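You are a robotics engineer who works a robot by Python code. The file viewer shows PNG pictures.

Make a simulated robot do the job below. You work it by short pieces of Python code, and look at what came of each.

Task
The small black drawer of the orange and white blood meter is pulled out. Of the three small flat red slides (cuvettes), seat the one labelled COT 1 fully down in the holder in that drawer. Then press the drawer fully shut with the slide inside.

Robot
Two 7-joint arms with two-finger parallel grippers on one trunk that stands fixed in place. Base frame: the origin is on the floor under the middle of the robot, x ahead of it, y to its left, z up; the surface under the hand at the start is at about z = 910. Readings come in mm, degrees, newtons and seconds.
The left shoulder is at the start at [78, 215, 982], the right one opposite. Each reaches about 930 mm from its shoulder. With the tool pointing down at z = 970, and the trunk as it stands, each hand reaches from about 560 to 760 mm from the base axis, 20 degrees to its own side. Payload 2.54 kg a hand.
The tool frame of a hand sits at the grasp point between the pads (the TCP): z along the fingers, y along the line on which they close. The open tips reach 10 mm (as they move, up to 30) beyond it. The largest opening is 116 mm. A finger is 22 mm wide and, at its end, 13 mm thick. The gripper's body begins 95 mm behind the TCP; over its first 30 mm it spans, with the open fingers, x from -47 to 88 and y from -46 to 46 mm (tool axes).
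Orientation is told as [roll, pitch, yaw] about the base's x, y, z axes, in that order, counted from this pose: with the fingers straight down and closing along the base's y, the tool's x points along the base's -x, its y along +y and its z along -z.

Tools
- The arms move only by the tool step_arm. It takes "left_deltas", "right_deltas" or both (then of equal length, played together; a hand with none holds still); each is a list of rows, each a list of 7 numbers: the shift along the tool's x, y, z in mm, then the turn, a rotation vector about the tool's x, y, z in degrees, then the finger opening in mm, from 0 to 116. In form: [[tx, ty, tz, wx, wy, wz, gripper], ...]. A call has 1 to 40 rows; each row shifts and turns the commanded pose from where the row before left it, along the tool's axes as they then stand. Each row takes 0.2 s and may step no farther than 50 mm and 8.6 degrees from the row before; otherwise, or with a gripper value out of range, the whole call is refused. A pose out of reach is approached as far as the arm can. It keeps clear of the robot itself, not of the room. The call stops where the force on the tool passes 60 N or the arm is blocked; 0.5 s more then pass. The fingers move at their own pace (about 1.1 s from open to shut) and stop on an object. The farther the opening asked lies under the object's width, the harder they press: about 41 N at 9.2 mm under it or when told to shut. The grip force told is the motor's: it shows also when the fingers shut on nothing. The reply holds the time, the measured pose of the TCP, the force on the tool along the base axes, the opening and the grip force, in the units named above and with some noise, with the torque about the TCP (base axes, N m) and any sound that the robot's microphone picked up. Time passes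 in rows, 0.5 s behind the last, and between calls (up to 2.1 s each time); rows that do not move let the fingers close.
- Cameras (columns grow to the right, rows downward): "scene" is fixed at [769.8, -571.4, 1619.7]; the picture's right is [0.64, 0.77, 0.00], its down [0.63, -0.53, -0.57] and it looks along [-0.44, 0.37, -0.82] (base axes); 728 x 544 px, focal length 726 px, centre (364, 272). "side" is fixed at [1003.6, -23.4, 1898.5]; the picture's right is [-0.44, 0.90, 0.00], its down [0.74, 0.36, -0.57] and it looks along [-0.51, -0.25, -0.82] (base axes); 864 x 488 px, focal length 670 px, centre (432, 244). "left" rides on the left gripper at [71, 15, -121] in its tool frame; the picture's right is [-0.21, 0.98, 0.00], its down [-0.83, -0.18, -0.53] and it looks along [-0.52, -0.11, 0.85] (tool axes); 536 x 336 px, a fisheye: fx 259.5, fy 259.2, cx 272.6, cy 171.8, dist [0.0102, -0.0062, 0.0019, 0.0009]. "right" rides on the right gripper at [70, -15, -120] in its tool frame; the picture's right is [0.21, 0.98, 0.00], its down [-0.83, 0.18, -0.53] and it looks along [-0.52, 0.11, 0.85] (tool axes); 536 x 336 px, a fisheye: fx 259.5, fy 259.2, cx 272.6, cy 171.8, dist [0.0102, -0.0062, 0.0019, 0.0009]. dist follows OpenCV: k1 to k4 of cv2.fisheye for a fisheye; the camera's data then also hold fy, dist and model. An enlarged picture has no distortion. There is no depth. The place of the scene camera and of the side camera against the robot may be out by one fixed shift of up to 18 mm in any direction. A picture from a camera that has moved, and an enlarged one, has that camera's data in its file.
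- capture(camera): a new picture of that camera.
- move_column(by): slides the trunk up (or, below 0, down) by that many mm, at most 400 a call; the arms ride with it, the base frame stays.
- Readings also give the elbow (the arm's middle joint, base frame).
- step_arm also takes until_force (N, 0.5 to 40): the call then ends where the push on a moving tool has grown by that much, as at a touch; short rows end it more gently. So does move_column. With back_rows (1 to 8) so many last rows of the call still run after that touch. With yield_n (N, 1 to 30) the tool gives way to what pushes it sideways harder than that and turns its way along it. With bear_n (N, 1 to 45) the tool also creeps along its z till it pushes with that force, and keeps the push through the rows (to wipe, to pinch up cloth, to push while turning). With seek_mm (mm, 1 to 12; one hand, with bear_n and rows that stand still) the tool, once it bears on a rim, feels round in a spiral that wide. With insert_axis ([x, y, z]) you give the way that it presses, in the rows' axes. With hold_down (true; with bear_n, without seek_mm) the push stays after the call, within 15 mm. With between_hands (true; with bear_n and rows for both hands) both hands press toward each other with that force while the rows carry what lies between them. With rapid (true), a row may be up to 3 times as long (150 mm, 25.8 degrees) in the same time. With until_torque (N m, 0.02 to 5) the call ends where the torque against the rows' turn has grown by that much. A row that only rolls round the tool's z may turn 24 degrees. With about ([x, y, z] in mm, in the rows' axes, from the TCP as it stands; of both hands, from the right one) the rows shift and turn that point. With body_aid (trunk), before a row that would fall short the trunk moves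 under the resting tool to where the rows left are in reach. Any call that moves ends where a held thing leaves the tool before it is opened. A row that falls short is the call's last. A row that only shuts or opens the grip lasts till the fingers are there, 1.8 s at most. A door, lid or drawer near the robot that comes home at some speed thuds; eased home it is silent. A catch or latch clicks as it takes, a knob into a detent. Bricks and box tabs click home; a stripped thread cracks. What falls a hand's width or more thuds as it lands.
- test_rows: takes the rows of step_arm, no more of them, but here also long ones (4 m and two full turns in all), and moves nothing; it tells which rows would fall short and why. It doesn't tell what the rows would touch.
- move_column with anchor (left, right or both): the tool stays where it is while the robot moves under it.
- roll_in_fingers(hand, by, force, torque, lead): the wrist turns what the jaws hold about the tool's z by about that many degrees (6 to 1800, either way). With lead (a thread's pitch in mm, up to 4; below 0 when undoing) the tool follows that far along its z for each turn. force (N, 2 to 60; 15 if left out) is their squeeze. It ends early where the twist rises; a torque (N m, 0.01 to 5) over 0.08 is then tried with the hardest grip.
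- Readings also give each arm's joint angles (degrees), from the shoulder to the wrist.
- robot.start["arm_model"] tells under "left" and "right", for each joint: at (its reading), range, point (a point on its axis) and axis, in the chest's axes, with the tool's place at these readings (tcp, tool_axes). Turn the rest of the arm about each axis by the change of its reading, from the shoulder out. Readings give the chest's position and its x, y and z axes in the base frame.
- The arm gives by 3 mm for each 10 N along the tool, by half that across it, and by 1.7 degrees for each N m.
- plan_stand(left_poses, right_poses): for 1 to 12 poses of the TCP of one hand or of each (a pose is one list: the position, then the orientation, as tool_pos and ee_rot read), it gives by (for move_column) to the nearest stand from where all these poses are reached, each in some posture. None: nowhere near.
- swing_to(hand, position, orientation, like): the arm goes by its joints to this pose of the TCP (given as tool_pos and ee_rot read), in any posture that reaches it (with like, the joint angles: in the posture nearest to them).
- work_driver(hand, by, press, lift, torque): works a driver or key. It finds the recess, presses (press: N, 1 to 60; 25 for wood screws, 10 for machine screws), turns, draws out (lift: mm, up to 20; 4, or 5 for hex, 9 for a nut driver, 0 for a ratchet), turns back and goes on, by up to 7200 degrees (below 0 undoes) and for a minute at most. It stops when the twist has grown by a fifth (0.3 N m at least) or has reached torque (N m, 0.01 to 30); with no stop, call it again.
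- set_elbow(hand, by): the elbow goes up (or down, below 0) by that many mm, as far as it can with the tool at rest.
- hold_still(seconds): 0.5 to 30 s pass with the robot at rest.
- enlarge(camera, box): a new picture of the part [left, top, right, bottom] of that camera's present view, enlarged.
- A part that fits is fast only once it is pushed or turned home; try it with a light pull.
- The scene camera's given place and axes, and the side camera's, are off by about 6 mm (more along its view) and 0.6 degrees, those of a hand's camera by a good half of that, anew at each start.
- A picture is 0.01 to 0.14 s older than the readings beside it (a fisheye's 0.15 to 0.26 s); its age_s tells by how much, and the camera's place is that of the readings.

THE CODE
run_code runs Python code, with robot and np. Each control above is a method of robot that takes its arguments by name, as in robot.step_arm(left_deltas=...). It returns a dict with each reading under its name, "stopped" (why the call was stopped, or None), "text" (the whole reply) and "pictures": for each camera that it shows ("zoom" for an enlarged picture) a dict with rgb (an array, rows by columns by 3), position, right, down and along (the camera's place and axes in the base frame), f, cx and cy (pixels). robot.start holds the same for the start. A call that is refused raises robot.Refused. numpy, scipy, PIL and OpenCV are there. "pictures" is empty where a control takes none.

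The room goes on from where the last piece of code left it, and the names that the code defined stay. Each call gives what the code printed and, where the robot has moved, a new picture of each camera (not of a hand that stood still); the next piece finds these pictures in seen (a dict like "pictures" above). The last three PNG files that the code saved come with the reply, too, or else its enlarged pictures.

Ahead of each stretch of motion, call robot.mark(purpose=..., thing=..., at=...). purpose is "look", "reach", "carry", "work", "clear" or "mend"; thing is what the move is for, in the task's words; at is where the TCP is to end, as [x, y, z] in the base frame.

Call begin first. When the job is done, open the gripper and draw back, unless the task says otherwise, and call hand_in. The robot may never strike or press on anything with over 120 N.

Request:
begin()

```text
The code runs in /workdir/runs/start0.
t: 0.0
left_tool_pos: [476.4, -75.7, 1116.0]
left_ee_rot: [-0.1, -0.1, 0.0]
left_wrist_force: [-0.5, 0.5, -0.3]
left_moment: [0.01, 0.02, -0.01]
left_opening: 116.1
left_gripper_force: 0.0
left_joint angles: [128.6, 1.4, -82.3, 60.5, 122.1, -114.2, 69.0]
left_elbow: [350.5, 202.7, 1204.2]
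right_tool_pos: [343.4, -453.9, 1117.4]
right_ee_rot: [0.0, 0.0, 0.0]
right_wrist_force: [0.2, 0.6, -0.7]
right_moment: [0.02, 0.01, -0.01]
right_opening: 115.9
right_gripper_force: 0.1
right_joint angles: [127.1, -13.6, 68.0, 90.5, 49.4, 115.2, 86.4]
right_elbow: [347.2, -150.5, 1197.5]
trunk travel left (down, up): [-218.0, 71.0]
chest position: [48.1, 0.1, 981.3]
chest axes: [[1.0, -0.0002, 0.0], [0.0002, 1.0, 0.0], [0.0, 0.0, 1.0]]
at 0 s; pictures: scene, right, left, side
```

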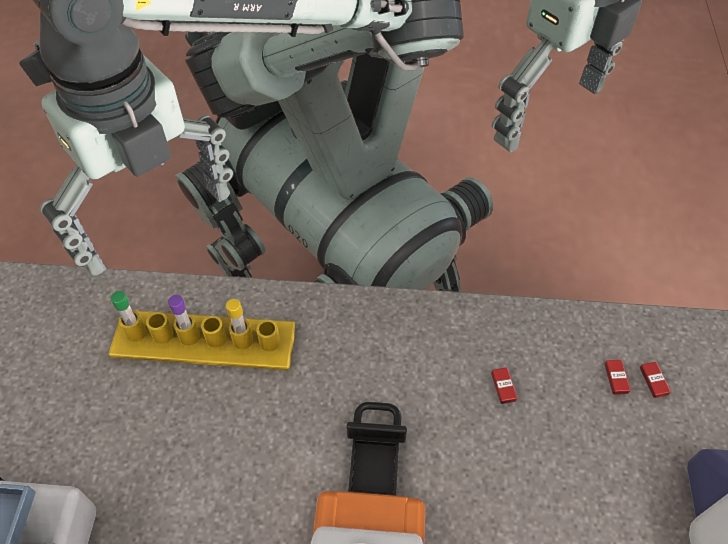

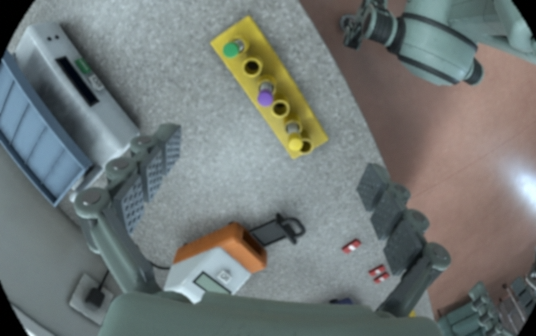

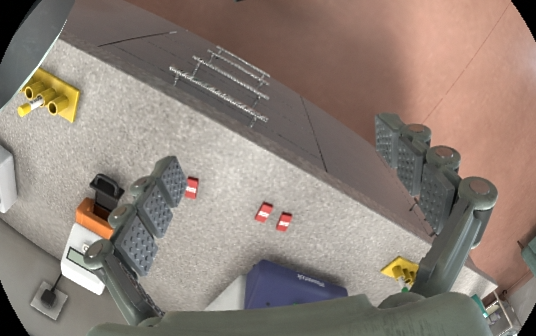

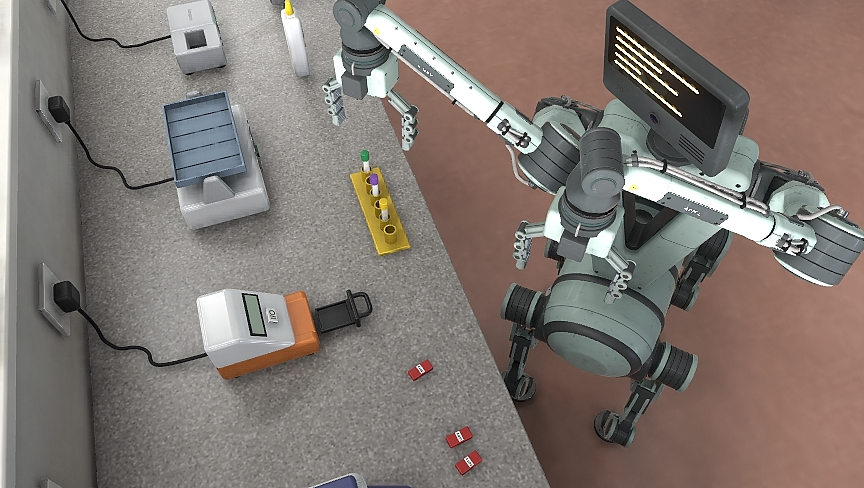

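```python
from PIL import Image
import os
print(os.getcwd())
print({k:(v if k not in('pictures','text') else '...') for k,v in robot.start.items()})
Z={}
def zoom(cam,box,name):
    r=robot.enlarge(camera=cam,box=box)
    p=r['pictures']['zoom']; Z[name]=p
    Image.fromarray(p['rgb']).save(name+'.png')
    print(name,p['rgb'].shape,{k:v for k,v in p.items() if k!='rgb'})
    return p
zoom('scene',[474,355,534,415],'s_a')
zoom('scene',[590,335,690,415],'s_bc')
zoom('scene',[317,390,437,510],'s_dr')
```

```text
/workdir/runs/start0
{'stopped': None, 'text': '...', 't': 0.0, 'left_tool_pos': [476.4, -75.7, 1116.0], 'left_ee_rot': [-0.1, -0.1, 0.0], 'left_wrist_force': [-0.5, 0.5, -0.3], 'left_moment': [0.01, 0.02, -0.01], 'left_opening': 116.1, 'left_gripper_force': 0.0, 'left_joint angles': [128.6, 1.4, -82.3, 60.5, 122.1, -114.2, 69.0], 'left_elbow': [350.5, 202.7, 1204.2], 'right_tool_pos': [343.4, -453.9, 1117.4], 'right_ee_rot': [0.0, 0.0, 0.0], 'right_wrist_force': [0.2, 0.6, -0.7], 'right_moment': [0.02, 0.01, -0.01], 'right_opening': 115.9, 'right_gripper_force': 0.1, 'right_joint angles': [127.1, -13.6, 68.0, 90.5, 49.4, 115.2, 86.4], 'right_elbow': [347.2, -150.5, 1197.5], 'trunk travel left (down, up)': [-218.0, 71.0], 'chest position': [48.1, 0.1, 981.3], 'chest axes': [[1.0, -0.0002, 0.0], [0.0002, 1.0, 0.0], [0.0, 0.0, 1.0]], 'pictures': '...', 'arm_model': {'left': {'at': [128.64, 1.36, -82.32, 60.51, 122.13, -114.2, 68.99], 'range': [[-66.0, 170.0], [-23.0, 147.0], [-147.0, 147.0], [2.0, 144.0], [-164.0, 164.0], [-115.0, 115.0], [-172.0, 172.0]], 'point': [[30.0, 150.6, 0.0], [30.0, 215.0, 0.0], [112.0, 217.5, 65.5], [302.0, 203.5, 220.9], [351.9, 121.1, 275.3], [427.7, -75.6, 370.3], [427.7, -75.6, 315.3]], 'axis': [[0.0, -1.0, 0.0], [-0.6245, 0.0, 0.7811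], [-0.7808, -0.0237, -0.6243], [0.6213, -0.1335, -0.7721], [-0.3278, 0.8507, -0.4109], [-0.9331, -0.3595, 0.0001], [-0.0003, 0.001, 1.0]], 'slides': [False, False, False, False, False, False, False], 'tcp': [427.8, -75.8, 135.3], 'tool_axes': [[-1.0, -0.001, -0.0003], [-0.001, 1.0, -0.001], [0.0003, -0.001, -1.0]]}, 'right': {'at': [127.09, -13.63, 68.0, 90.46, 49.37, 115.16, 86.38], 'range': [[-66.0, 170.0], [-23.0, 147.0], [-147.0, 147.0], [2.0, 144.0], [-164.0, 164.0], [-115.0, 115.0], [-172.0, 172.0]], 'point': [[30.0, -150.6, 0.0], [30.0, -215.0, 0.0], [111.4, -190.3, 61.5], [300.3, -150.6, 213.7], [309.5, -244.3, 271.9], [296.1, -453.0, 370.3], [296.2, -453.1, 315.3]], 'axis': [[0.0, -1.0, 0.0], [0.6031, 0.0, -0.7977], [0.7752, 0.2356, 0.5861], [0.6296, -0.364, -0.6864], [-0.0579, -0.903, 0.4258], [0.998, -0.0637, 0.0005], [0.0004, -0.0007, -1.0]], 'slides': [False, False, False, False, False, False, False], 'tcp': [296.2, -453.2, 135.3], 'tool_axes': [[-1.0, 0.0006, -0.0004], [0.0006, 1.0, -0.0007], [0.0004, -0.0007, -1.0]]}}}
s_a (544, 728, 3) {'position': array([ 769.8, -571.4, 1619.7]), 'right': array([0.6435, 0.7654, 0.    ]), 'down': array([ 0.6281, -0.5281, -0.5714]), 'along': array([-0.4374,  0.3677, -0.8207]), 'f': 6583.1, 'cx': -905.3, 'cy': -752.5, 'age_s': 0.063}
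s_bc (544, 728, 3) {'position': array([ 769.8, -571.4, 1619.7]), 'right': array([0.6435, 0.7654, 0.    ]), 'down': array([ 0.6281, -0.5281, -0.5714]), 'along': array([-0.4374,  0.3677, -0.8207]), 'f': 4937.4, 'cx': -1512.8, 'cy': -428.4, 'age_s': 0.063}
s_dr (544, 728, 3) {'position': array([ 769.8, -571.4, 1619.7]), 'right': array([0.6435, 0.7654, 0.    ]), 'down': array([ 0.6281, -0.5281, -0.5714]), 'along': array([-0.4374,  0.3677, -0.8207]), 'f': 3291.6, 'cx': 305.1, 'cy': -534.9, 'age_s': 0.063}
at 0 s; pictures: s_a.png, s_bc.png, s_dr.png
```

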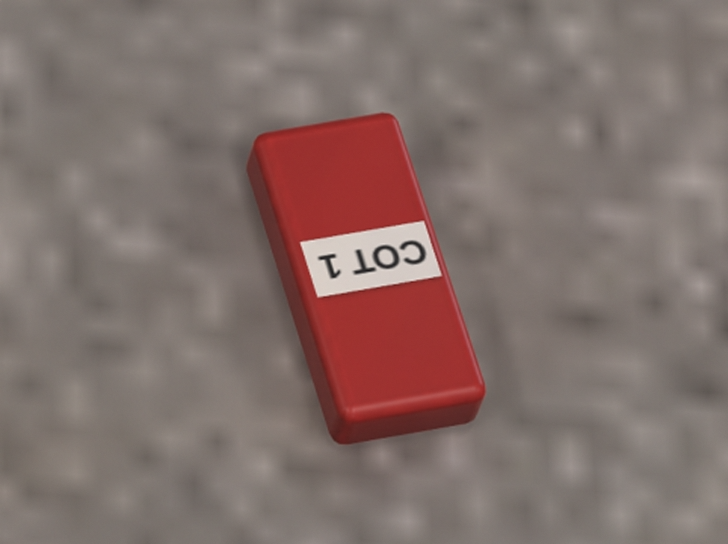

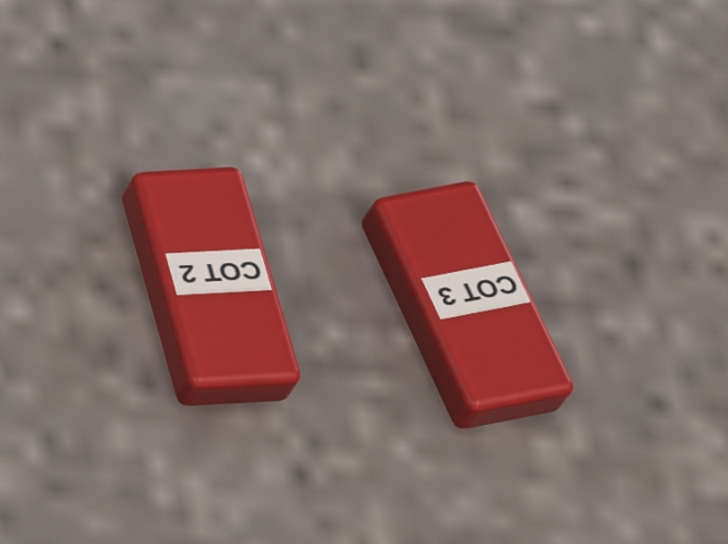

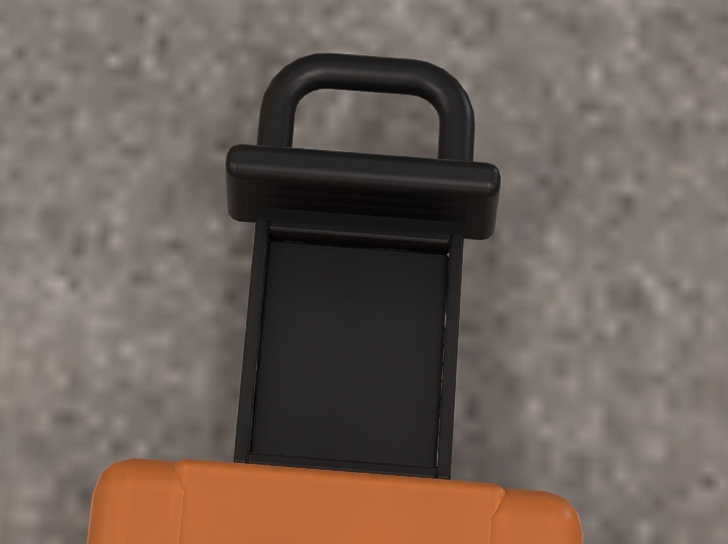

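```python
def gam(name,g=0.5):
    a=Z[name]['rgb'].astype(float)/255
    Image.fromarray((255*a**g).astype(np.uint8)).save(name+'_g.png')
zoom('side',[395,350,445,390],'d_a')
zoom('side',[295,275,385,345],'d_dr');
gam('d_dr'); gam('s_dr')
import os; os.remove('d_dr.png')
```

```text
d_a (488, 864, 3) {'position': array([1003.6,  -23.4, 1898.5]), 'right': array([-0.4361,  0.8999,  0.    ]), 'down': array([ 0.7403,  0.3587, -0.5686]), 'along': array([-0.5117, -0.248 , -0.8226]), 'f': 8178.7, 'cx': 578.4, 'cy': -1293.2, 'age_s': 0.074}
d_dr (488, 864, 3) {'position': array([1003.6,  -23.4, 1898.5]), 'right': array([-0.4361,  0.8999,  0.    ]), 'down': array([ 0.7403,  0.3587, -0.5686]), 'along': array([-0.5117, -0.248 , -0.8226]), 'f': 4673.5, 'cx': 1073.4, 'cy': -216.1, 'age_s': 0.074}
at 0 s; pictures: d_a.png, d_dr_g.png, s_dr_g.png
```

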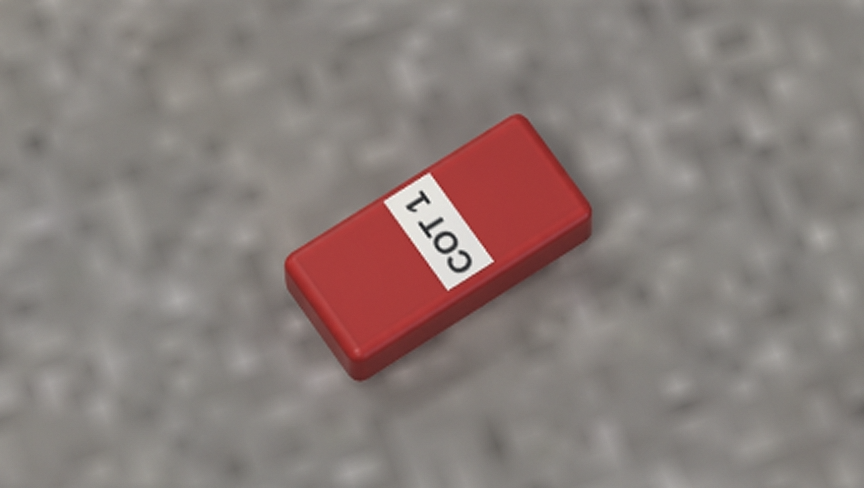

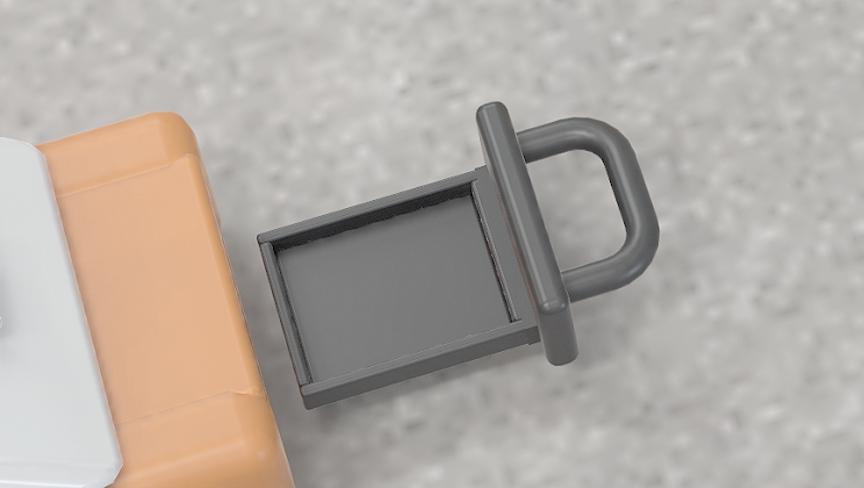

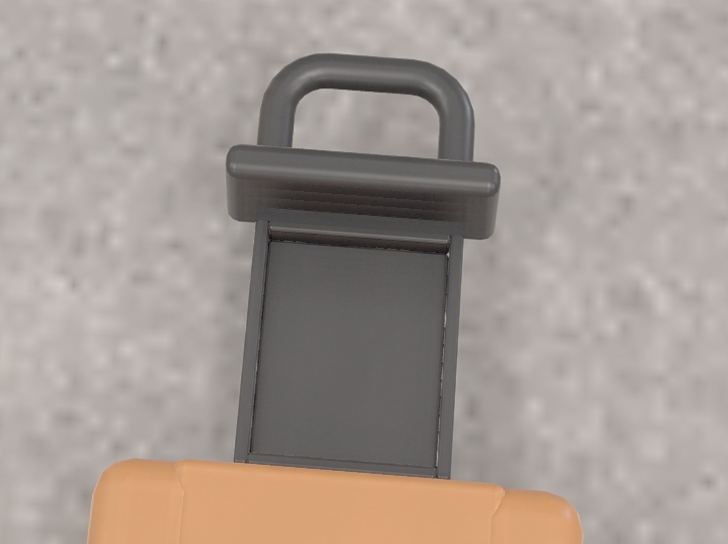

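```python
zoom('left',[165,165,220,210],'l_a')
zoom('left',[70,160,145,240],'l_dr'); gam('l_dr'); os.remove('l_dr.png')
zoom('right',[235,200,315,260],'r_dr'); gam('r_dr'); os.remove('r_dr.png')
```

```text
l_a (536, 536, 3) {'position': array([ 404.8,  -59.8, 1238.4]), 'right': array([ 0.2133,  0.977 , -0.0014]), 'down': array([ 0.8258, -0.1794,  0.5345]), 'along': array([ 0.522 , -0.1152, -0.8452]), 'f': 1999.5, 'cx': 916.0, 'cy': 138.3, 'age_s': 0.172}
l_dr (536, 536, 3) {'position': array([ 404.8,  -59.8, 1238.4]), 'right': array([ 0.2133,  0.977 , -0.0014]), 'down': array([ 0.8258, -0.1794,  0.5345]), 'along': array([ 0.522 , -0.1152, -0.8452]), 'f': 1115.4, 'cx': 1132.2, 'cy': 109.2, 'age_s': 0.172}
r_dr (536, 536, 3) {'position': array([ 272.1, -466.9, 1236.5]), 'right': array([-0.2128,  0.9771, -0.0014]), 'down': array([0.8258, 0.1806, 0.5342]), 'along': array([ 0.5223,  0.1126, -0.8453]), 'f': 1661.2, 'cx': 251.3, 'cy': -119.4, 'age_s': 0.219}
at 0 s; pictures: l_a.png, l_dr_g.png, r_dr_g.png
```

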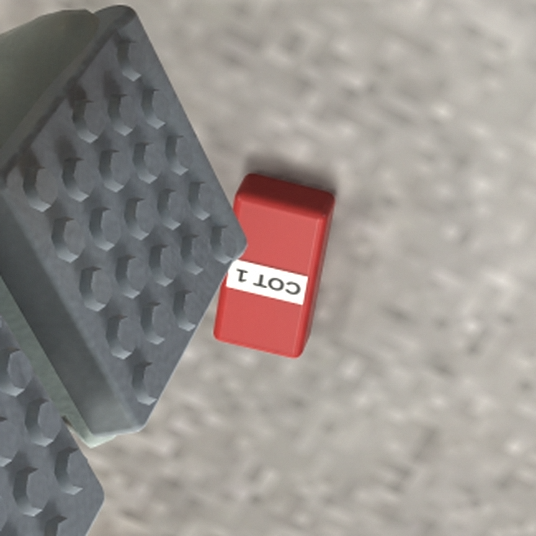

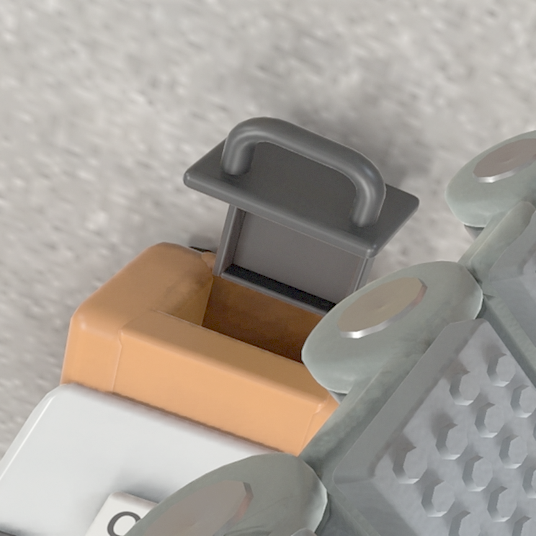

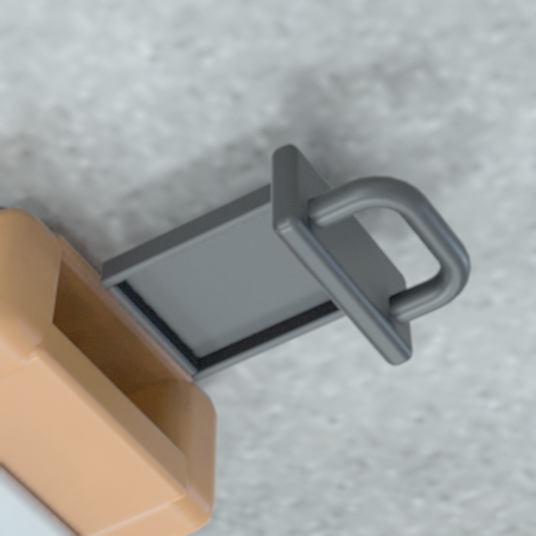

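```python
np.set_printoptions(precision=1,suppress=True)
def ray(p,u,v):
    d=np.array(p['along'])+np.array(p['right'])*(u-p['cx'])/p['f']+np.array(p['down'])*(v-p['cy'])/p['f']
    return np.array(p['position'],float),d/np.linalg.norm(d)
def tri(*obs):
    A=np.zeros((3,3));b=np.zeros(3);R=[]
    for n,u,v in obs:
        o,d=ray(Z[n],u,v);M=np.eye(3)-np.outer(d,d);A+=M;b+=M@o;R.append((o,M))
    x=np.linalg.solve(A,b)
    return x,np.array([np.linalg.norm(M@(x-o)) for o,M in R])
def onz(n,u,v,z):
    o,d=ray(Z[n],u,v);return o+d*(z-o[2])/d[2]
def proj(n,x):
    p=Z[n] if isinstance(n,str) else n
    q=np.array(x)-p['position'];w=q@p['along']
    return np.array([p['cx']+p['f']*(q@p['right'])/w,p['cy']+p['f']*(q@p['down'])/w])
print('label corners')
L=[(('s_a',301,241),('d_a',430,173)),(('s_a',424,221),('d_a',494,261),('l_a',308,276)),(('s_a',441,276),('d_a',448,290),('l_a',303,305)),(('s_a',317,297),('d_a',384,201),('l_a',226,287))]
for l in L: print(tri(*l[:2]),tri(*l))
print('slide top corners')
for l in [(('s_a',255,134),('d_a',520,113)),(('s_a',395,111),('d_a',593,211)),(('s_a',486,391),('d_a',357,358)),(('s_a',341,416),('d_a',284,260))]:
    print(tri(*l))
print('plate top corners')
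for l in [(('s_dr',236,154),('d_dr',490,108),('r_dr',285,226),('l_dr',190,180)),(('s_dr',491,172),('d_dr',555,302),('r_dr',400,358),('l_dr',372,254))]:
    print(tri(*l[:2]),tri(*l[2:]),tri(*l))
print('tray rear corners')
for l in [(('s_dr',234,464),('d_dr',257,236),('r_dr',103,281)),(('s_dr',451,480),('d_dr',303,394),('r_dr',195,380))]:
    print(tri(*l[:2]),tri(*l))
print('tray inner floor corners')
for l in [(('s_dr',270,241),('d_dr',471,195)),(('s_dr',447,253),('d_dr',512,322))]:
    print(tri(*l))
```

```text
label corners
(array([ 599.3, -237.1,  907.1]), array([6., 6.])) (array([ 599.3, -237.1,  907.1]), array([6., 6.]))
(array([ 606.9, -224. ,  907.2]), array([6., 6.])) (array([ 609.3, -226.4,  915.2]), array([6.3, 7.1, 2.9]))
(array([ 613.1, -227.6,  907. ]), array([6., 6.])) (array([ 615.6, -230. ,  915.4]), array([6.4, 7.1, 2.9]))
(array([ 605.5, -240.8,  906.8]), array([6., 6.])) (array([ 608.1, -243.1,  915.5]), array([6.3, 7.2, 3. ]))
slide top corners
(array([ 585.7, -230.5,  905.9]), array([6.2, 6.2]))
(array([ 594.5, -215.6,  906.5]), array([6.1, 6.1]))
(array([ 626.5, -234.1,  906.3]), array([5.9, 5.9]))
(array([ 617.8, -249.1,  905.2]), array([6.2, 6.2]))
plate top corners
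(array([ 543.7, -397.7,  935.9]), array([6.1, 6.1])) (array([ 545. , -400.2,  947.7]), array([1.2, 1.2])) (array([ 546.6, -398.9,  945.1]), array([5.7, 7.9, 0.8, 3.6]))
(array([ 582.9, -357.6,  936. ]), array([5.9, 5.9])) (array([ 585.1, -361.2,  946.4]), array([1.8, 1.8])) (array([ 585.8, -359.4,  944.9]), array([6.1, 7.4, 1.5, 3.6]))
tray rear corners
(array([ 590.5, -437.7,  915.7]), array([5.3, 5.3])) (array([ 593.5, -437. ,  923.5]), array([6.1, 5.5, 1.5]))
(array([ 623.2, -404.8,  917.9]), array([5., 5.])) (array([ 625.3, -405. ,  923.8]), array([5.6, 5.1, 1.6]))
tray inner floor corners
(array([ 556.2, -398.9,  911.9]), array([5.7, 5.7]))
(array([ 584.2, -371.3,  915.6]), array([5.1, 5.1]))
at 0 s; pictures: none, as the robot has not moved
```

```python
zoom('scene',[470,20,650,160],'s_lf')
zoom('scene',[30,100,250,285],'s_rf')
zoom('side',[310,60,430,160],'d_rf')
```

```text
s_lf (544, 728, 3) {'position': array([ 769.8, -571.4, 1619.7]), 'right': array([0.6, 0.8, 0. ]), 'down': array([ 0.6, -0.5, -0.6]), 'along': array([-0.4,  0.4, -0.8]), 'f': 2821.3, 'cx': -397.6, 'cy': 979.2, 'age_s': 0.063}
s_rf (544, 728, 3) {'position': array([ 769.8, -571.4, 1619.7]), 'right': array([0.6, 0.8, 0. ]), 'down': array([ 0.6, -0.5, -0.6]), 'along': array([-0.4,  0.4, -0.8]), 'f': 2135.1, 'cx': 1022.7, 'cy': 505.8, 'age_s': 0.063}
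d_rf (488, 864, 3) {'position': array([1003.6,  -23.4, 1898.5]), 'right': array([-0.4,  0.9,  0. ]), 'down': array([ 0.7,  0.4, -0.6]), 'along': array([-0.5, -0.2, -0.8]), 'f': 3271.5, 'cx': 734.6, 'cy': 897.9, 'age_s': 0.074}
at 0 s; pictures: s_lf.png, s_rf.png, d_rf.png
```

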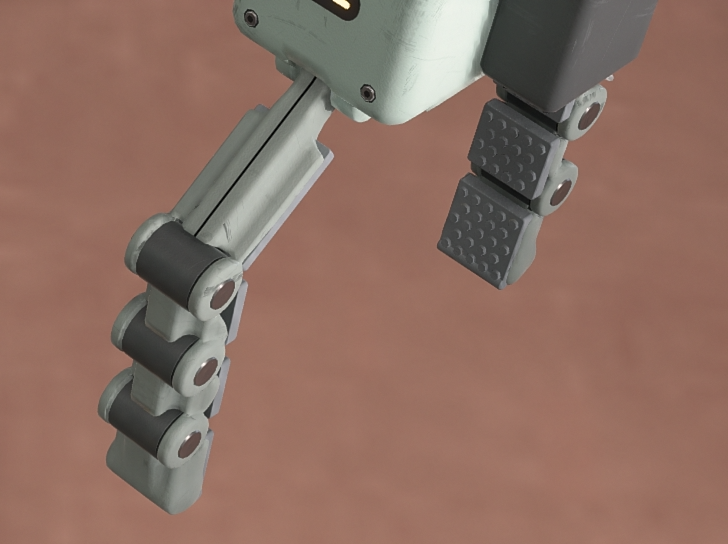

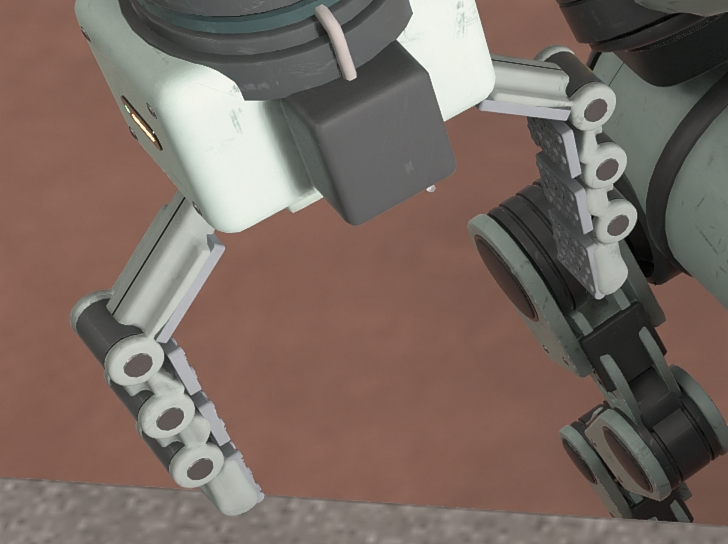

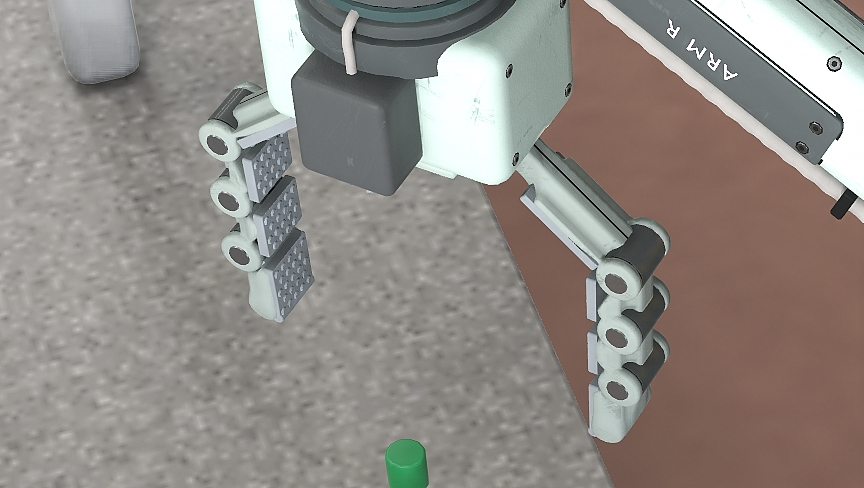

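```python
zoom('right',[328,225,376,268],'r_a')
zoom('side',[310,295,365,338],'d_tr'); gam('d_tr',0.45); os.remove('d_tr.png')
zoom('scene',[342,430,408,500],'s_tr'); gam('s_tr',0.45); os.remove('s_tr.png')
```

```text
r_a (536, 536, 3) {'position': array([ 272.1, -466.9, 1236.5]), 'right': array([-0.2,  1. , -0. ]), 'down': array([0.8, 0.2, 0.5]), 'along': array([ 0.5,  0.1, -0.8]), 'f': 1999.5, 'cx': -393.8, 'cy': -355.0, 'age_s': 0.219}
d_tr (488, 864, 3) {'position': array([1003.6,  -23.4, 1898.5]), 'right': array([-0.4,  0.9,  0. ]), 'down': array([ 0.7,  0.4, -0.6]), 'along': array([-0.5, -0.2, -0.8]), 'f': 7608.1, 'cx': 1504.5, 'cy': -578.8, 'age_s': 0.074}
s_tr (544, 728, 3) {'position': array([ 769.8, -571.4, 1619.7]), 'right': array([0.6, 0.8, 0. ]), 'down': array([ 0.6, -0.5, -0.6]), 'along': array([-0.4,  0.4, -0.8]), 'f': 5642.7, 'cx': 278.5, 'cy': -1227.9, 'age_s': 0.063}
at 0 s; pictures: r_a.png, d_tr_g.png, s_tr_g.png
```

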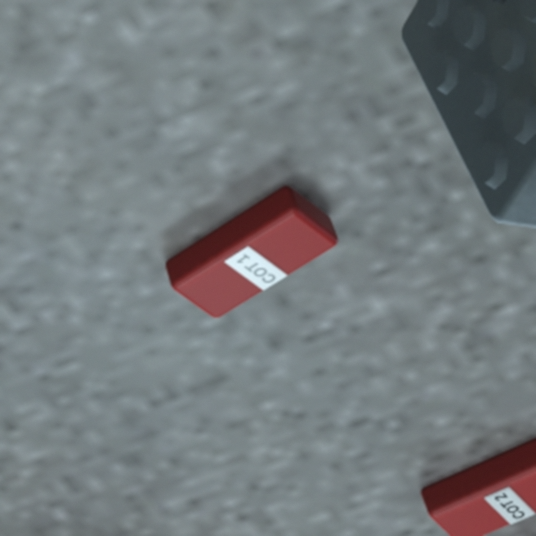

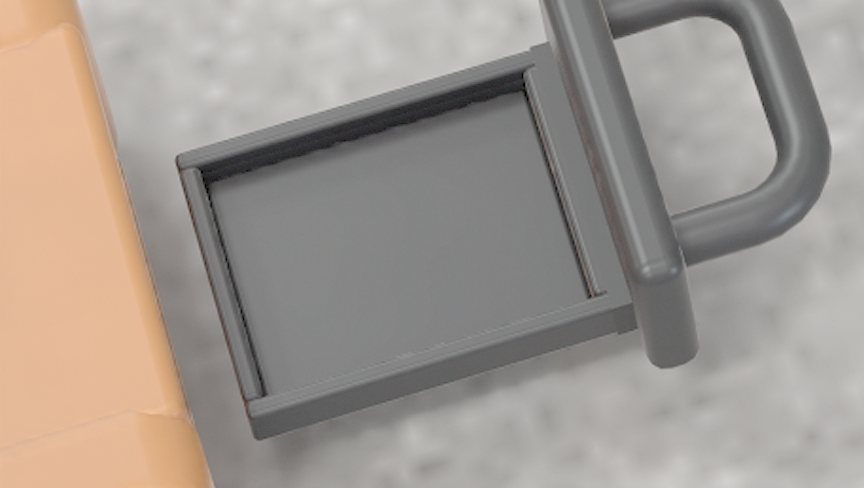

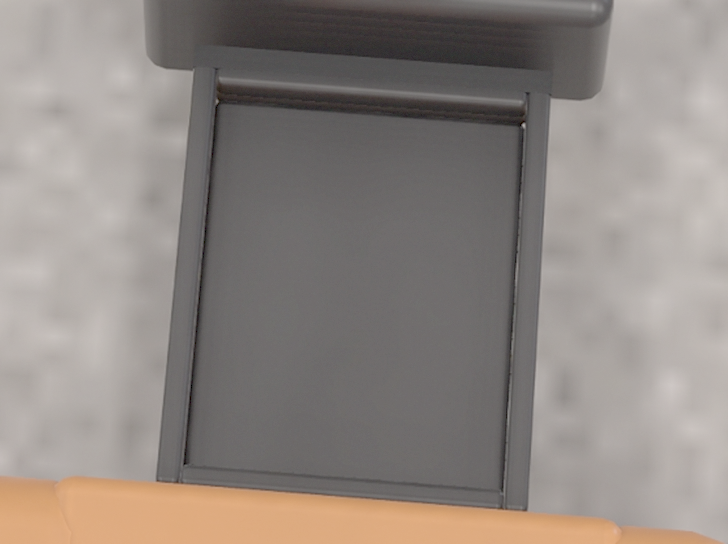

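```python
from scipy.spatial.transform import Rotation as Rot
from scipy.optimize import least_squares
R0=np.diag([-1.,1,-1])
def toolR(rpy): return Rot.from_euler('xyz',rpy,degrees=True).as_matrix()@R0
pts={
'lab1':[('s_a',301,241),('d_a',430,173),('r_a',247,246)],
'lab2':[('s_a',424,221),('d_a',494,261),('l_a',308,276),('r_a',287,274)],
'lab3':[('s_a',441,276),('d_a',448,290),('l_a',303,305),('r_a',264,290)],
'lab4':[('s_a',317,297),('d_a',384,201),('l_a',226,287),('r_a',224,261)],
'pl1':[('s_dr',236,154),('d_dr',490,108),('r_dr',285,226),('l_dr',190,180)],
'pl2':[('s_dr',491,172),('d_dr',555,302),('r_dr',400,358),('l_dr',372,254)],
'rimF1':[('s_tr',217,70),('d_tr',533,66)],
'rimF2':[('s_tr',528,94),('d_tr',605,293)],
'rimR1':[('s_tr',183,466),('d_tr',198,167),('r_dr',122,280),('l_dr',225,272)],
'rimR2':[('s_tr',502,491),('d_tr',260,397),('r_dr',199,370)],
'flF1':[('s_tr',218,104),('d_tr',527,90)],
'Rf-+':[('d_rf',281,322),('s_rf',263,497)],
'Rf--':[('d_rf',314,280)],
'Rf++':[('d_rf',590,435),('s_rf',597,298),('r_a',402,35)],
'Rf+-':[('s_rf',556,262)],
'Lf++':[('s_lf',500,289)],
'Lf+-':[('s_lf',437,247)],
'Lf-+':[('l_a',247,248)],
'Lf--':[('l_a',130,5)],
}
Rp=np.array(robot.start['right_tool_pos']);Lp=np.array(robot.start['left_tool_pos'])
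known={}
for h,P in (('R',Rp),('L',Lp)):
    for a,sy in (('+',1),('-',-1)):
        for b,sx in (('+',1),('-',-1)):
            known[h+'f'+a+b]=P+[sx*10.5,sy*58.5,-10]
cams='sdlr'
def cproj(n,x,c):
    p=Z[n];Rm=Rot.from_rotvec(np.radians(c[3:])).as_matrix()
    q=Rm.T@(x-p['position']-c[:3]);w=q@p['along']
    return np.array([p['cx']+p['f']*(q@p['right'])/w,p['cy']+p['f']*(q@p['down'])/w]),w/p['f']
names=list(pts)
x0=np.concatenate([np.zeros(24)]+[known[n] if n in known else tri(*pts[n])[0] for n in names])
def res(x):
    r=[]
    C={c:x[6*i:6*i+6] for i,c in enumerate(cams)}
    for c in cams:
        r+=list(C[c][:3]/(10 if c in 'sd' else 2.5))+list(C[c][3:]/(0.5 if c in 'sd' else 0.25))
    for i,n in enumerate(names):
        X=x[24+3*i:27+3*i]
        if n in known: r+=list((X-known[n])/1.0)
        for im,u,v in pts[n]:
            uv,s=cproj(im,X,C[im[0]]); r+=list((uv-[u,v])*s/(0.2 if n.startswith('lab') else 0.6))
    return np.array(r)
s=least_squares(res,x0);x=s.x
C={c:x[6*i:6*i+6] for i,c in enumerate(cams)}
np.set_printoptions(precision=2,suppress=True)
print(s.cost,C)
P3={n:x[24+3*i:27+3*i] for i,n in enumerate(names)}
for n in names: print(n,P3[n], P3[n]-known[n] if n in known else '')
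def cray(n,u,v):
    o,d=ray(Z[n],u,v);c=C[n[0]]
    return o+c[:3],Rot.from_rotvec(np.radians(c[3:])).apply(d)
def conz(n,u,v,z):
    o,d=cray(n,u,v);return o+d*(z-o[2])/d[2]
def ctri(*obs):
    A=np.zeros((3,3));b=np.zeros(3);R=[]
    for n,u,v in obs:
        o,d=cray(n,u,v);M=np.eye(3)-np.outer(d,d);A+=M;b+=M@o;R.append((o,M))
    x=np.linalg.solve(A,b)
    return x,np.array([np.linalg.norm(M@(x-o)) for o,M in R])
```

```text
120.74952398662397 {'s': array([ 9.92,  0.76,  1.25, -0.67,  0.53, -0.42]), 'd': array([ 10.23, -12.04,   8.67,   0.3 ,   0.64,  -0.38]), 'l': array([ 3.19, -1.9 , -1.1 ,  0.37,  0.73, -0.42]), 'r': array([ -9.67, -11.72,  -8.55,   0.37,  -1.27,   0.72])}
lab1 [ 600.34 -243.81  911.19] 
lab2 [ 607.88 -230.62  911.04] 
lab3 [ 614.21 -234.18  911.32] 
lab4 [ 606.56 -247.45  911.3 ] 
pl1 [ 543.96 -404.11  941.18] 
pl2 [ 583.75 -364.24  941.02] 
rimF1 [ 555.44 -403.38  925.17] 
rimF2 [ 584.11 -375.04  925.04] 
rimR1 [ 590.97 -439.13  922.88] 
rimR2 [ 619.89 -411.46  923.45] 
flF1 [ 556.68 -404.62  918.6 ] 
Rf-+ [ 353.79 -512.23 1107.64] [-0.11  0.17  0.24]
Rf-- [ 332.32 -512.07 1107.7 ] [-0.58  0.33  0.3 ]
Rf++ [ 357.18 -393.4  1111.35] [3.28 2.   3.95]
Rf+- [ 332.79 -395.49 1107.46] [-0.11 -0.09  0.06]
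Lf++ [ 487.95  -17.42 1105.17] [ 1.05 -0.22 -0.83]
Lf+- [ 466.47  -17.41 1105.43] [ 0.57 -0.21 -0.57]
Lf-+ [ 485.79 -134.01 1105.25] [-1.11  0.19 -0.75]
Lf-- [ 463.74 -134.08 1105.04] [-2.16  0.12 -0.96]
at 0 s; pictures: none, as the robot has not moved
```

```python
zoom('right',[340,145,410,215],'r_f1')
zoom('right',[135,105,205,175],'r_f2')
zoom('left',[355,95,425,165],'l_f1')
for n,k in (('r_f1','Rf++'),('r_f1','Rf+-'),('r_f2','Rf-+'),('r_f2','Rf--'),('l_f1','Lf++'),('l_f1','Lf+-')): print(n,k,proj(n,known[k]))
```

```text
r_f1 (536, 536, 3) {'position': array([ 272.1, -466.9, 1236.5]), 'right': array([-0.21,  0.98, -0.  ]), 'down': array([0.83, 0.18, 0.53]), 'along': array([ 0.52,  0.11, -0.85]), 'f': 1656.1, 'cx': -440.0, 'cy': 208.6, 'age_s': 0.219}
r_f2 (536, 536, 3) {'position': array([ 272.1, -466.9, 1236.5]), 'right': array([-0.21,  0.98, -0.  ]), 'down': array([0.83, 0.18, 0.53]), 'along': array([ 0.52,  0.11, -0.85]), 'f': 1611.5, 'cx': 965.4, 'cy': 491.8, 'age_s': 0.219}
l_f1 (536, 536, 3) {'position': array([ 404.8,  -59.8, 1238.4]), 'right': array([ 0.21,  0.98, -0.  ]), 'down': array([ 0.83, -0.18,  0.53]), 'along': array([ 0.52, -0.12, -0.85]), 'f': 1495.5, 'cx': -490.9, 'cy': 547.3, 'age_s': 0.172}
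r_f1 Rf++ [105.15 327.68]
r_f1 Rf+- [194.99 143.62]
r_f2 Rf-+ [287.93 386.01]
r_f2 Rf-- [286.24 171.62]
l_f1 Lf++ [101.07 441.39]
l_f1 Lf+- [ 99.57 246.31]
at 0 s; pictures: r_f1.png, r_f2.png, l_f1.png
```

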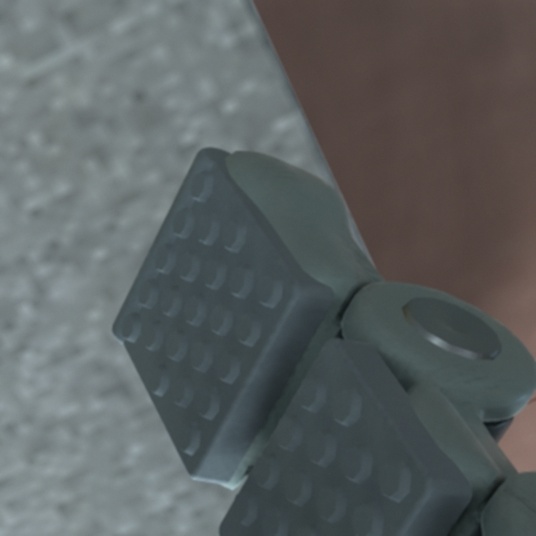

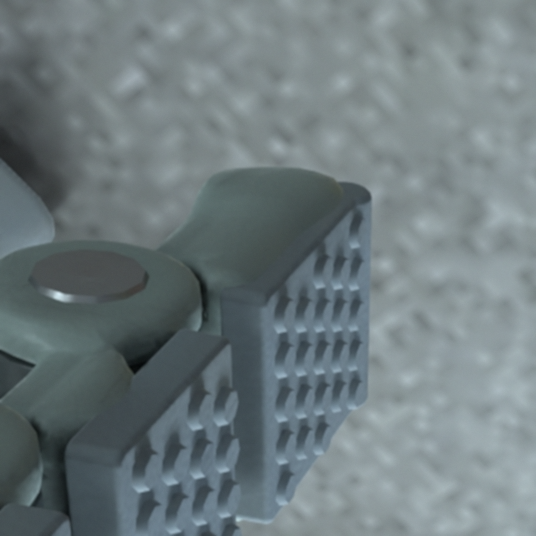

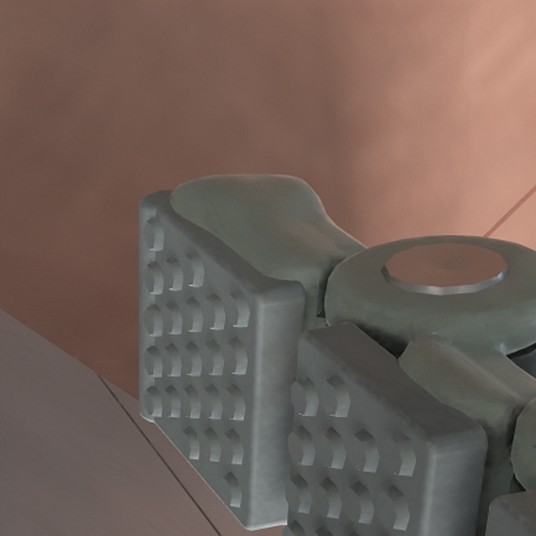

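```python
pts['Rf++']=[('d_rf',590,435),('s_rf',597,298),('r_f1',111,331)]
pts['Rf+-']=[('s_rf',556,262),('r_f1',202,148)]
pts['Rf-+']+=[('r_f2',367,402)]
pts['Rf--']+=[('r_f2',371,190)]
pts['Lf++']+=[('l_f1',139,415)]
pts['Lf+-']+=[('l_f1',140,197)]
for h,P in (('R',Rp),('L',Lp)):
    for a,sy in (('+',1),('-',-1)):
        for b,sx in (('+',1),('-',-1)):
            known[h+'f'+a+b]=P+[sx*11,sy*58.3,-10]
s=least_squares(res,x0);x=s.x
C={c:x[6*i:6*i+6] for i,c in enumerate(cams)}
print(s.cost,C)
P3={n:x[24+3*i:27+3*i] for i,n in enumerate(names)}
for n in names: print(n,P3[n], P3[n]-known[n] if n in known else '')
print('slide bottom corner',ctri(('s_a',473,421),('d_a',359,381)),'top',ctri(('s_a',483,391),('d_a',357,356)))
zt=np.mean([P3['lab%d'%i][2] for i in (1,2,3,4)])
for u,v in ((520,112),(594,211),(357,360),(283,260)): print(conz('d_a',u,v,zt-0.5))
print('orange front top corners',ctri(('s_dr',180,463),('d_dr',195,156),('r_dr',50,335)),ctri(('s_dr',503,488),('d_dr',258,393),('r_dr',185,490)))
```

```text
23.740299104553074 {'s': array([ 3.16, -2.73,  1.18, -0.2 , -0.08, -0.38]), 'd': array([ 0.96, -6.9 ,  5.61, -0.05,  0.28, -0.16]), 'l': array([ 3.69, -2.13, -1.66, -0.02,  0.14, -0.35]), 'r': array([-3.92, -3.92,  6.4 , -0.26, -0.16,  0.04])}
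lab1 [ 602.29 -244.03  917.51] 
lab2 [ 609.72 -230.95  917.28] 
lab3 [ 615.99 -234.51  917.53] 
lab4 [ 608.44 -247.64  917.55] 
pl1 [ 546.79 -403.03  947.32] 
pl2 [ 586.04 -363.49  947.25] 
rimF1 [ 557.77 -402.72  930.22] 
rimF2 [ 586.08 -374.49  930.18] 
rimR1 [ 593.43 -438.2   929.11] 
rimR2 [ 621.86 -410.72  929.43] 
flF1 [ 559.1  -403.93  923.86] 
Rf-+ [ 354.88 -512.02 1107.3 ] [ 0.48  0.18 -0.1 ]
Rf-- [ 332.72 -512.01 1107.3 ] [ 0.32  0.19 -0.1 ]
Rf++ [ 354.9  -394.89 1106.81] [ 0.5   0.71 -0.59]
Rf+- [ 332.95 -395.53 1106.68] [ 0.55  0.07 -0.72]
Lf++ [ 486.94  -17.06 1106.38] [-0.46  0.34  0.38]
Lf+- [ 464.89  -16.8  1106.15] [-0.51  0.6   0.15]
Lf-+ [ 487.13 -134.55 1106.14] [-0.27 -0.55  0.14]
Lf-- [ 464.78 -134.48 1106.01] [-0.62 -0.48  0.01]
slide bottom corner (array([ 629.04, -241.27,  908.62]), array([0.15, 0.15])) top (array([ 628.93, -241.34,  916.53]), array([0.02, 0.02]))
[ 589.1  -237.29  916.97]
[ 597.56 -222.44  916.97]
[ 629.57 -241.    916.97]
[ 621.31 -255.88  916.97]
orange front top corners (array([ 591.79, -455.25,  953.12]), array([0.69, 1.49, 1.61])) (array([ 639.33, -409.69,  955.49]), array([0.37, 0.27, 0.22]))
at 0 s; pictures: none, as the robot has not moved
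```

```python
last=robot.start
def pose(r=None):
    r=r or last
    return np.array(r['right_tool_pos'],float),toolR(r['right_ee_rot'])
def rows_from(p,R,poses):
    rows=[]
    for q,Q,g in poses:
        rows.append([*map(float,R.T@(q-p)),*map(float,np.degrees(Rot.from_matrix(R.T@Q).as_rotvec())),float(g)])
        p,R=q,Q
    return rows
def sm(t): return t*t*(3-2*t)
def interpR(R,Q,s): return R@Rot.from_rotvec(s*Rot.from_matrix(R.T@Q).as_rotvec()).as_matrix()
def bez(P,s):
    P=[np.array(a,float) for a in P]
    while len(P)>1: P=[a+(b-a)*s for a,b in zip(P,P[1:])]
    return P[0]
def path(ctrl,R,Q,g0,g1,n):
    return [(bez(ctrl,sm(i/n)),interpR(R,Q,sm(i/n)),g0+(g1-g0)*min(1,i/(0.7*n))) for i in range(1,n+1)]
def show(r):
    print({k:r[k] for k in r if k.startswith('right') or k in('stopped','t')})
p,R=pose()
tgt=np.array([609.3,-239.2,978.])
rows=rows_from(p,R,path([p,[560,-280,1075],tgt],R,toolR([0,0,-30]),116,34,14))
print(np.array(rows))
print(robot.test_rows(right_deltas=rows)['text'])
print(robot.plan_stand(right_poses=[[609,-239,943,0,0,-30],[590,-406,957,0,0,-45],[590,-406,1000,0,0,-45],[520,-335,955,0,0,-45]]))
```

```text
[[ -6.28   5.04   1.25   0.     0.     0.44 107.63]
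 [-17.1   13.95   3.62   0.     0.     1.22  99.27]
 [-24.73  21.08   5.91   0.     0.     1.88  90.9 ]
 [-28.92  26.35   8.18   0.     0.     2.41  82.53]
 [-29.86  29.62  10.41   0.     0.     2.8   74.16]
 [-28.15  30.82  12.47   0.     0.     3.06  65.8 ]
 [-24.57  30.02  14.22   0.     0.     3.19  57.43]
 [-19.98  27.45  15.45   0.     0.     3.19  49.06]
 [-15.17  23.54  15.98   0.     0.     3.06  40.69]
 [-10.73  18.87  15.6    0.     0.     2.8   34.  ]
 [ -7.05  14.01  14.17   0.     0.     2.41  34.  ]
 [ -4.24   9.44  11.57   0.     0.     1.88  34.  ]
 [ -2.2    5.4    7.76   0.     0.     1.22  34.  ]
 [ -0.68   1.79   2.82   0.     0.     0.44  34.  ]]
right hand would fall short: row 5, 6, 7, 8, 9, 10, 11, 12, 13, 14 (row 5: the arm would meet the robot's body; short by 42.0 mm and 3.0 degrees; another posture of the arm reaches the last pose; with body_aid the robot looks for a place from which the rows are in reach)
{'stopped': None, 'text': 'by: 0.0', 'by': 0.0, 'pictures': {}}
at 0 s; pictures: scene, side
```

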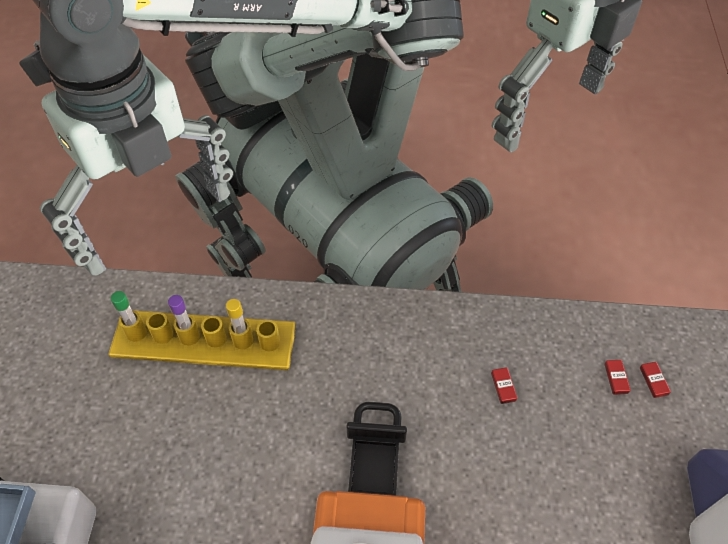

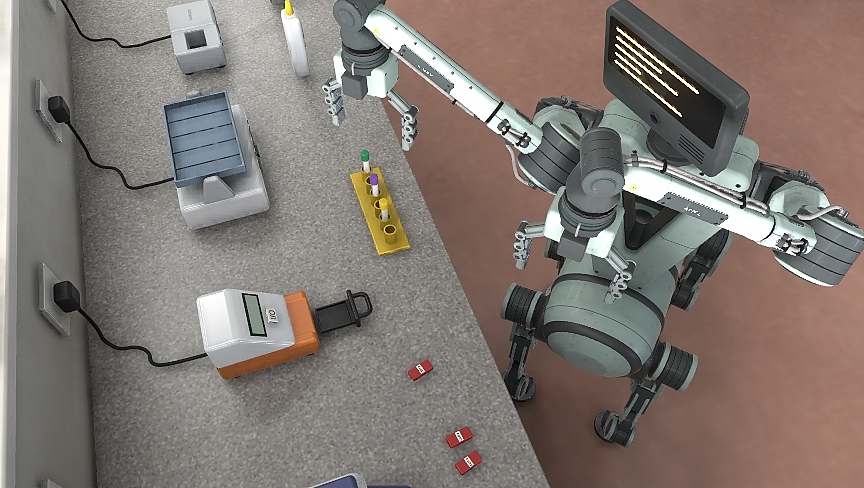

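```python
for ctrl in ([[600,-420,1075]],[[520,-450,1100],[610,-330,1040]],[[560,-470,1090],[640,-350,1030]],[[480,-400,1050],[600,-330,1020]]):
    rows=rows_from(p,R,path([p,*ctrl,tgt],R,toolR([0,0,-30]),116,34,16))
    print(ctrl,robot.test_rows(right_deltas=rows)['text'])
pl=np.array(last['left_tool_pos']);Rl=toolR(last['left_ee_rot'])
rows=rows_from(p,R,path([p,[560,-280,1075],tgt],R,toolR([0,0,-30]),116,34,14))
for d in ([20,80,0],[40,160,0]):
    lrows=rows_from(pl,Rl,path([pl,pl+d],Rl,Rl,116,116,14))
    print(d,robot.test_rows(right_deltas=rows,left_deltas=lrows)['text'])
```

```text
[[600, -420, 1075]] right hand would fall short: row 13, 14, 15, 16 (row 13: the arm would meet the robot's body; short by 9.0 mm and 1.0 degrees; another posture of the arm reaches the last pose; with body_aid the robot looks for a place from which the rows are in reach)
[[520, -450, 1100], [610, -330, 1040]] right hand would fall short: row 13, 14, 15 (row 13: the arm would meet the robot's body; short by 22.0 mm and 2.0 degrees; another posture of the arm reaches the last pose; with body_aid the robot looks for a place from which the rows are in reach)
[[560, -470, 1090], [640, -350, 1030]] right hand would fall short: row 13, 14, 15, 16 (row 13: the arm would meet the robot's body; short by 12.0 mm and 1.0 degrees; another posture of the arm reaches the last pose; with body_aid the robot looks for a place from which the rows are in reach)
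[[480, -400, 1050], [600, -330, 1020]] right hand would fall short: row 13, 14, 15 (row 13: the arm would meet the robot's body; short by 13.0 mm and 1.0 degrees; another posture of the arm reaches the last pose; with body_aid the robot looks for a place from which the rows are in reach)
[20, 80, 0] right hand would fall short: row 5, 6, 7, 8, 9, 10, 11, 12, 13, 14 (row 5: the arm would meet the robot's body; short by 42.0 mm and 3.0 degrees; another posture of the arm reaches the last pose; with body_aid the robot looks for a place from which the rows are in reach)
[40, 160, 0] right hand would fall short: row 5, 6, 7, 8, 9, 10, 11, 12, 13, 14 (row 5: the arm would meet the robot's body; short by 42.0 mm and 3.0 degrees; another posture of the arm reaches the last pose; with body_aid the robot looks for a place from which the rows are in reach)
at 0 s; pictures: scene, side
```

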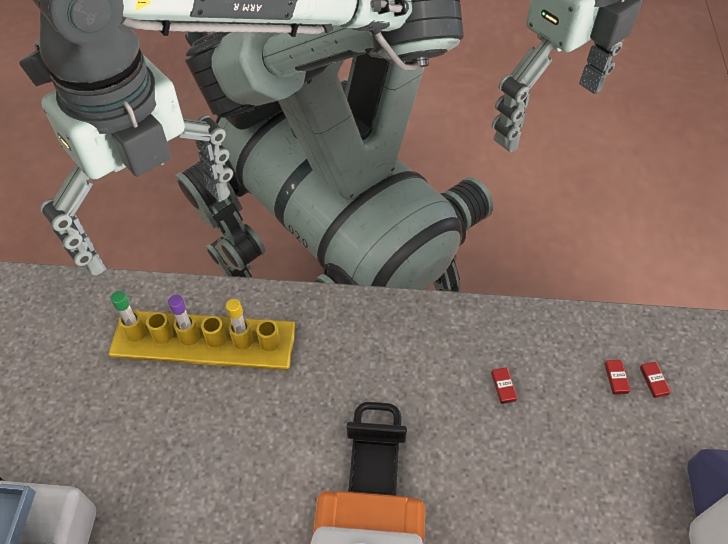

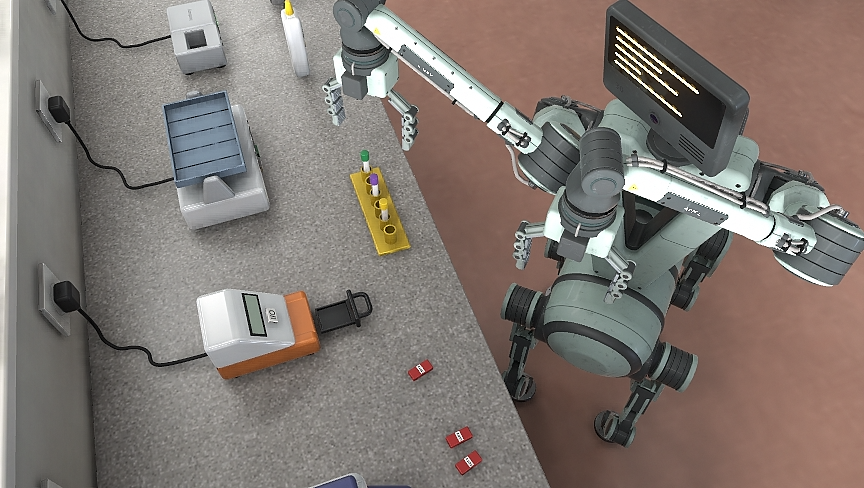

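```python
M=robot.start['arm_model']['right'];chest=np.array(robot.start['chest position'])
def fk(q,M=M):
    Rm=np.eye(3);t=np.zeros(3);J=[]
    for i in range(7):
        a=np.array(M['axis'][i]);a/=np.linalg.norm(a);c=np.array(M['point'][i])
        J.append(Rm@c+t+chest)
        Ri=Rot.from_rotvec(a*np.radians(q[i]-M['at'][i])).as_matrix()
        t=t+Rm@(c-Ri@c);Rm=Rm@Ri
    return Rm@np.array(M['tcp'])+t+chest,Rm@np.array(M['tool_axes']).T,np.array(J)
lo,hi=np.array(M['range']).T
def ik(P,Q,q0,j2):
    def f(q):
        a,b,_=fk(q);return np.r_[a-P,5*np.degrees(Rot.from_matrix(b.T@Q).as_rotvec()),q[1]-j2]
    s=least_squares(f,np.clip(q0,lo+.01,hi-.01),bounds=(lo,hi));return s.x,s.cost
q0=np.array(M['at'])
for j2 in (-20,-10,0,10,20,30,40):
    q,c=ik(tgt,toolR([0,0,-30]),q0,j2);print(j2,q,round(c,2),fk(q)[2][3])
    if c<1:
        print('   ',[fk(q0+(q-q0)*s)[0].round() for s in (.2,.4,.6,.8)],[round(np.degrees(np.arccos(-fk(q0+(q-q0)*s)[1][2,2]))) for s in (.2,.4,.6,.8)])
```

```text
-20 [111.06 -23.    86.3   57.61  79.37 115.   172.  ] 916.26 [ 385.57  -96.57 1101.04]
-10 [111.06 -23.    86.3   57.61  79.37 115.   172.  ] 996.26 [ 385.57  -96.57 1101.04]
0 [111.06 -23.    86.3   57.61  79.37 115.   172.  ] 1176.26 [ 385.57  -96.57 1101.04]
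10 [111.06 -23.    86.3   57.61  79.37 115.   172.  ] 1456.26 [ 385.57  -96.57 1101.04]
20 [111.06 -23.    86.3   57.61  79.37 115.   172.  ] 1836.26 [ 385.57  -96.57 1101.04]
30 [111.06 -23.    86.3   57.61  79.37 115.   172.  ] 2316.26 [ 385.57  -96.57 1101.04]
40 [111.06 -23.    86.3   57.61  79.37 115.   172.  ] 2896.26 [ 385.57  -96.57 1101.04]
at 0 s; pictures: none, as the robot has not moved
```

```python
rng=np.random.default_rng(0)
print(fk(q0)[0])
def allik(P,Q,j2,n=25):
    S=[]
    for k in range(n):
        q,c=ik(P,Q,rng.uniform(lo,hi),j2)
        if c<0.05 and not any(np.abs(q-s).max()<2 for s in S): S.append(q)
    return sorted(S,key=lambda q:np.abs(q-q0).sum())
for j2 in (-22,-15,-5,5,15,25,35):
    for q in allik(tgt,toolR([0,0,-30]),j2)[:3]:
        print(j2,q.round(),fk(q)[2][3].round(),np.abs(q-q0).max().round())
```

```text
[ 344.3 -453.1 1116.6]
-22 [ 140.  -22.  140.   72. -141.  -85.    3.] [ 301.  -96. 1224.] 201.0
25 [ 142.   25. -145.   73.  -39.   85. -128.] [ 288. -353. 1226.] 215.0
35 [ 129.   35. -117.   73.  120.  -97.   62.] [ 314. -401. 1161.] 212.0
35 [ 129.   35. -117.   73.  -59.   97. -118.] [ 314. -401. 1162.] 205.0
at 0 s; pictures: none, as the robot has not moved
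```

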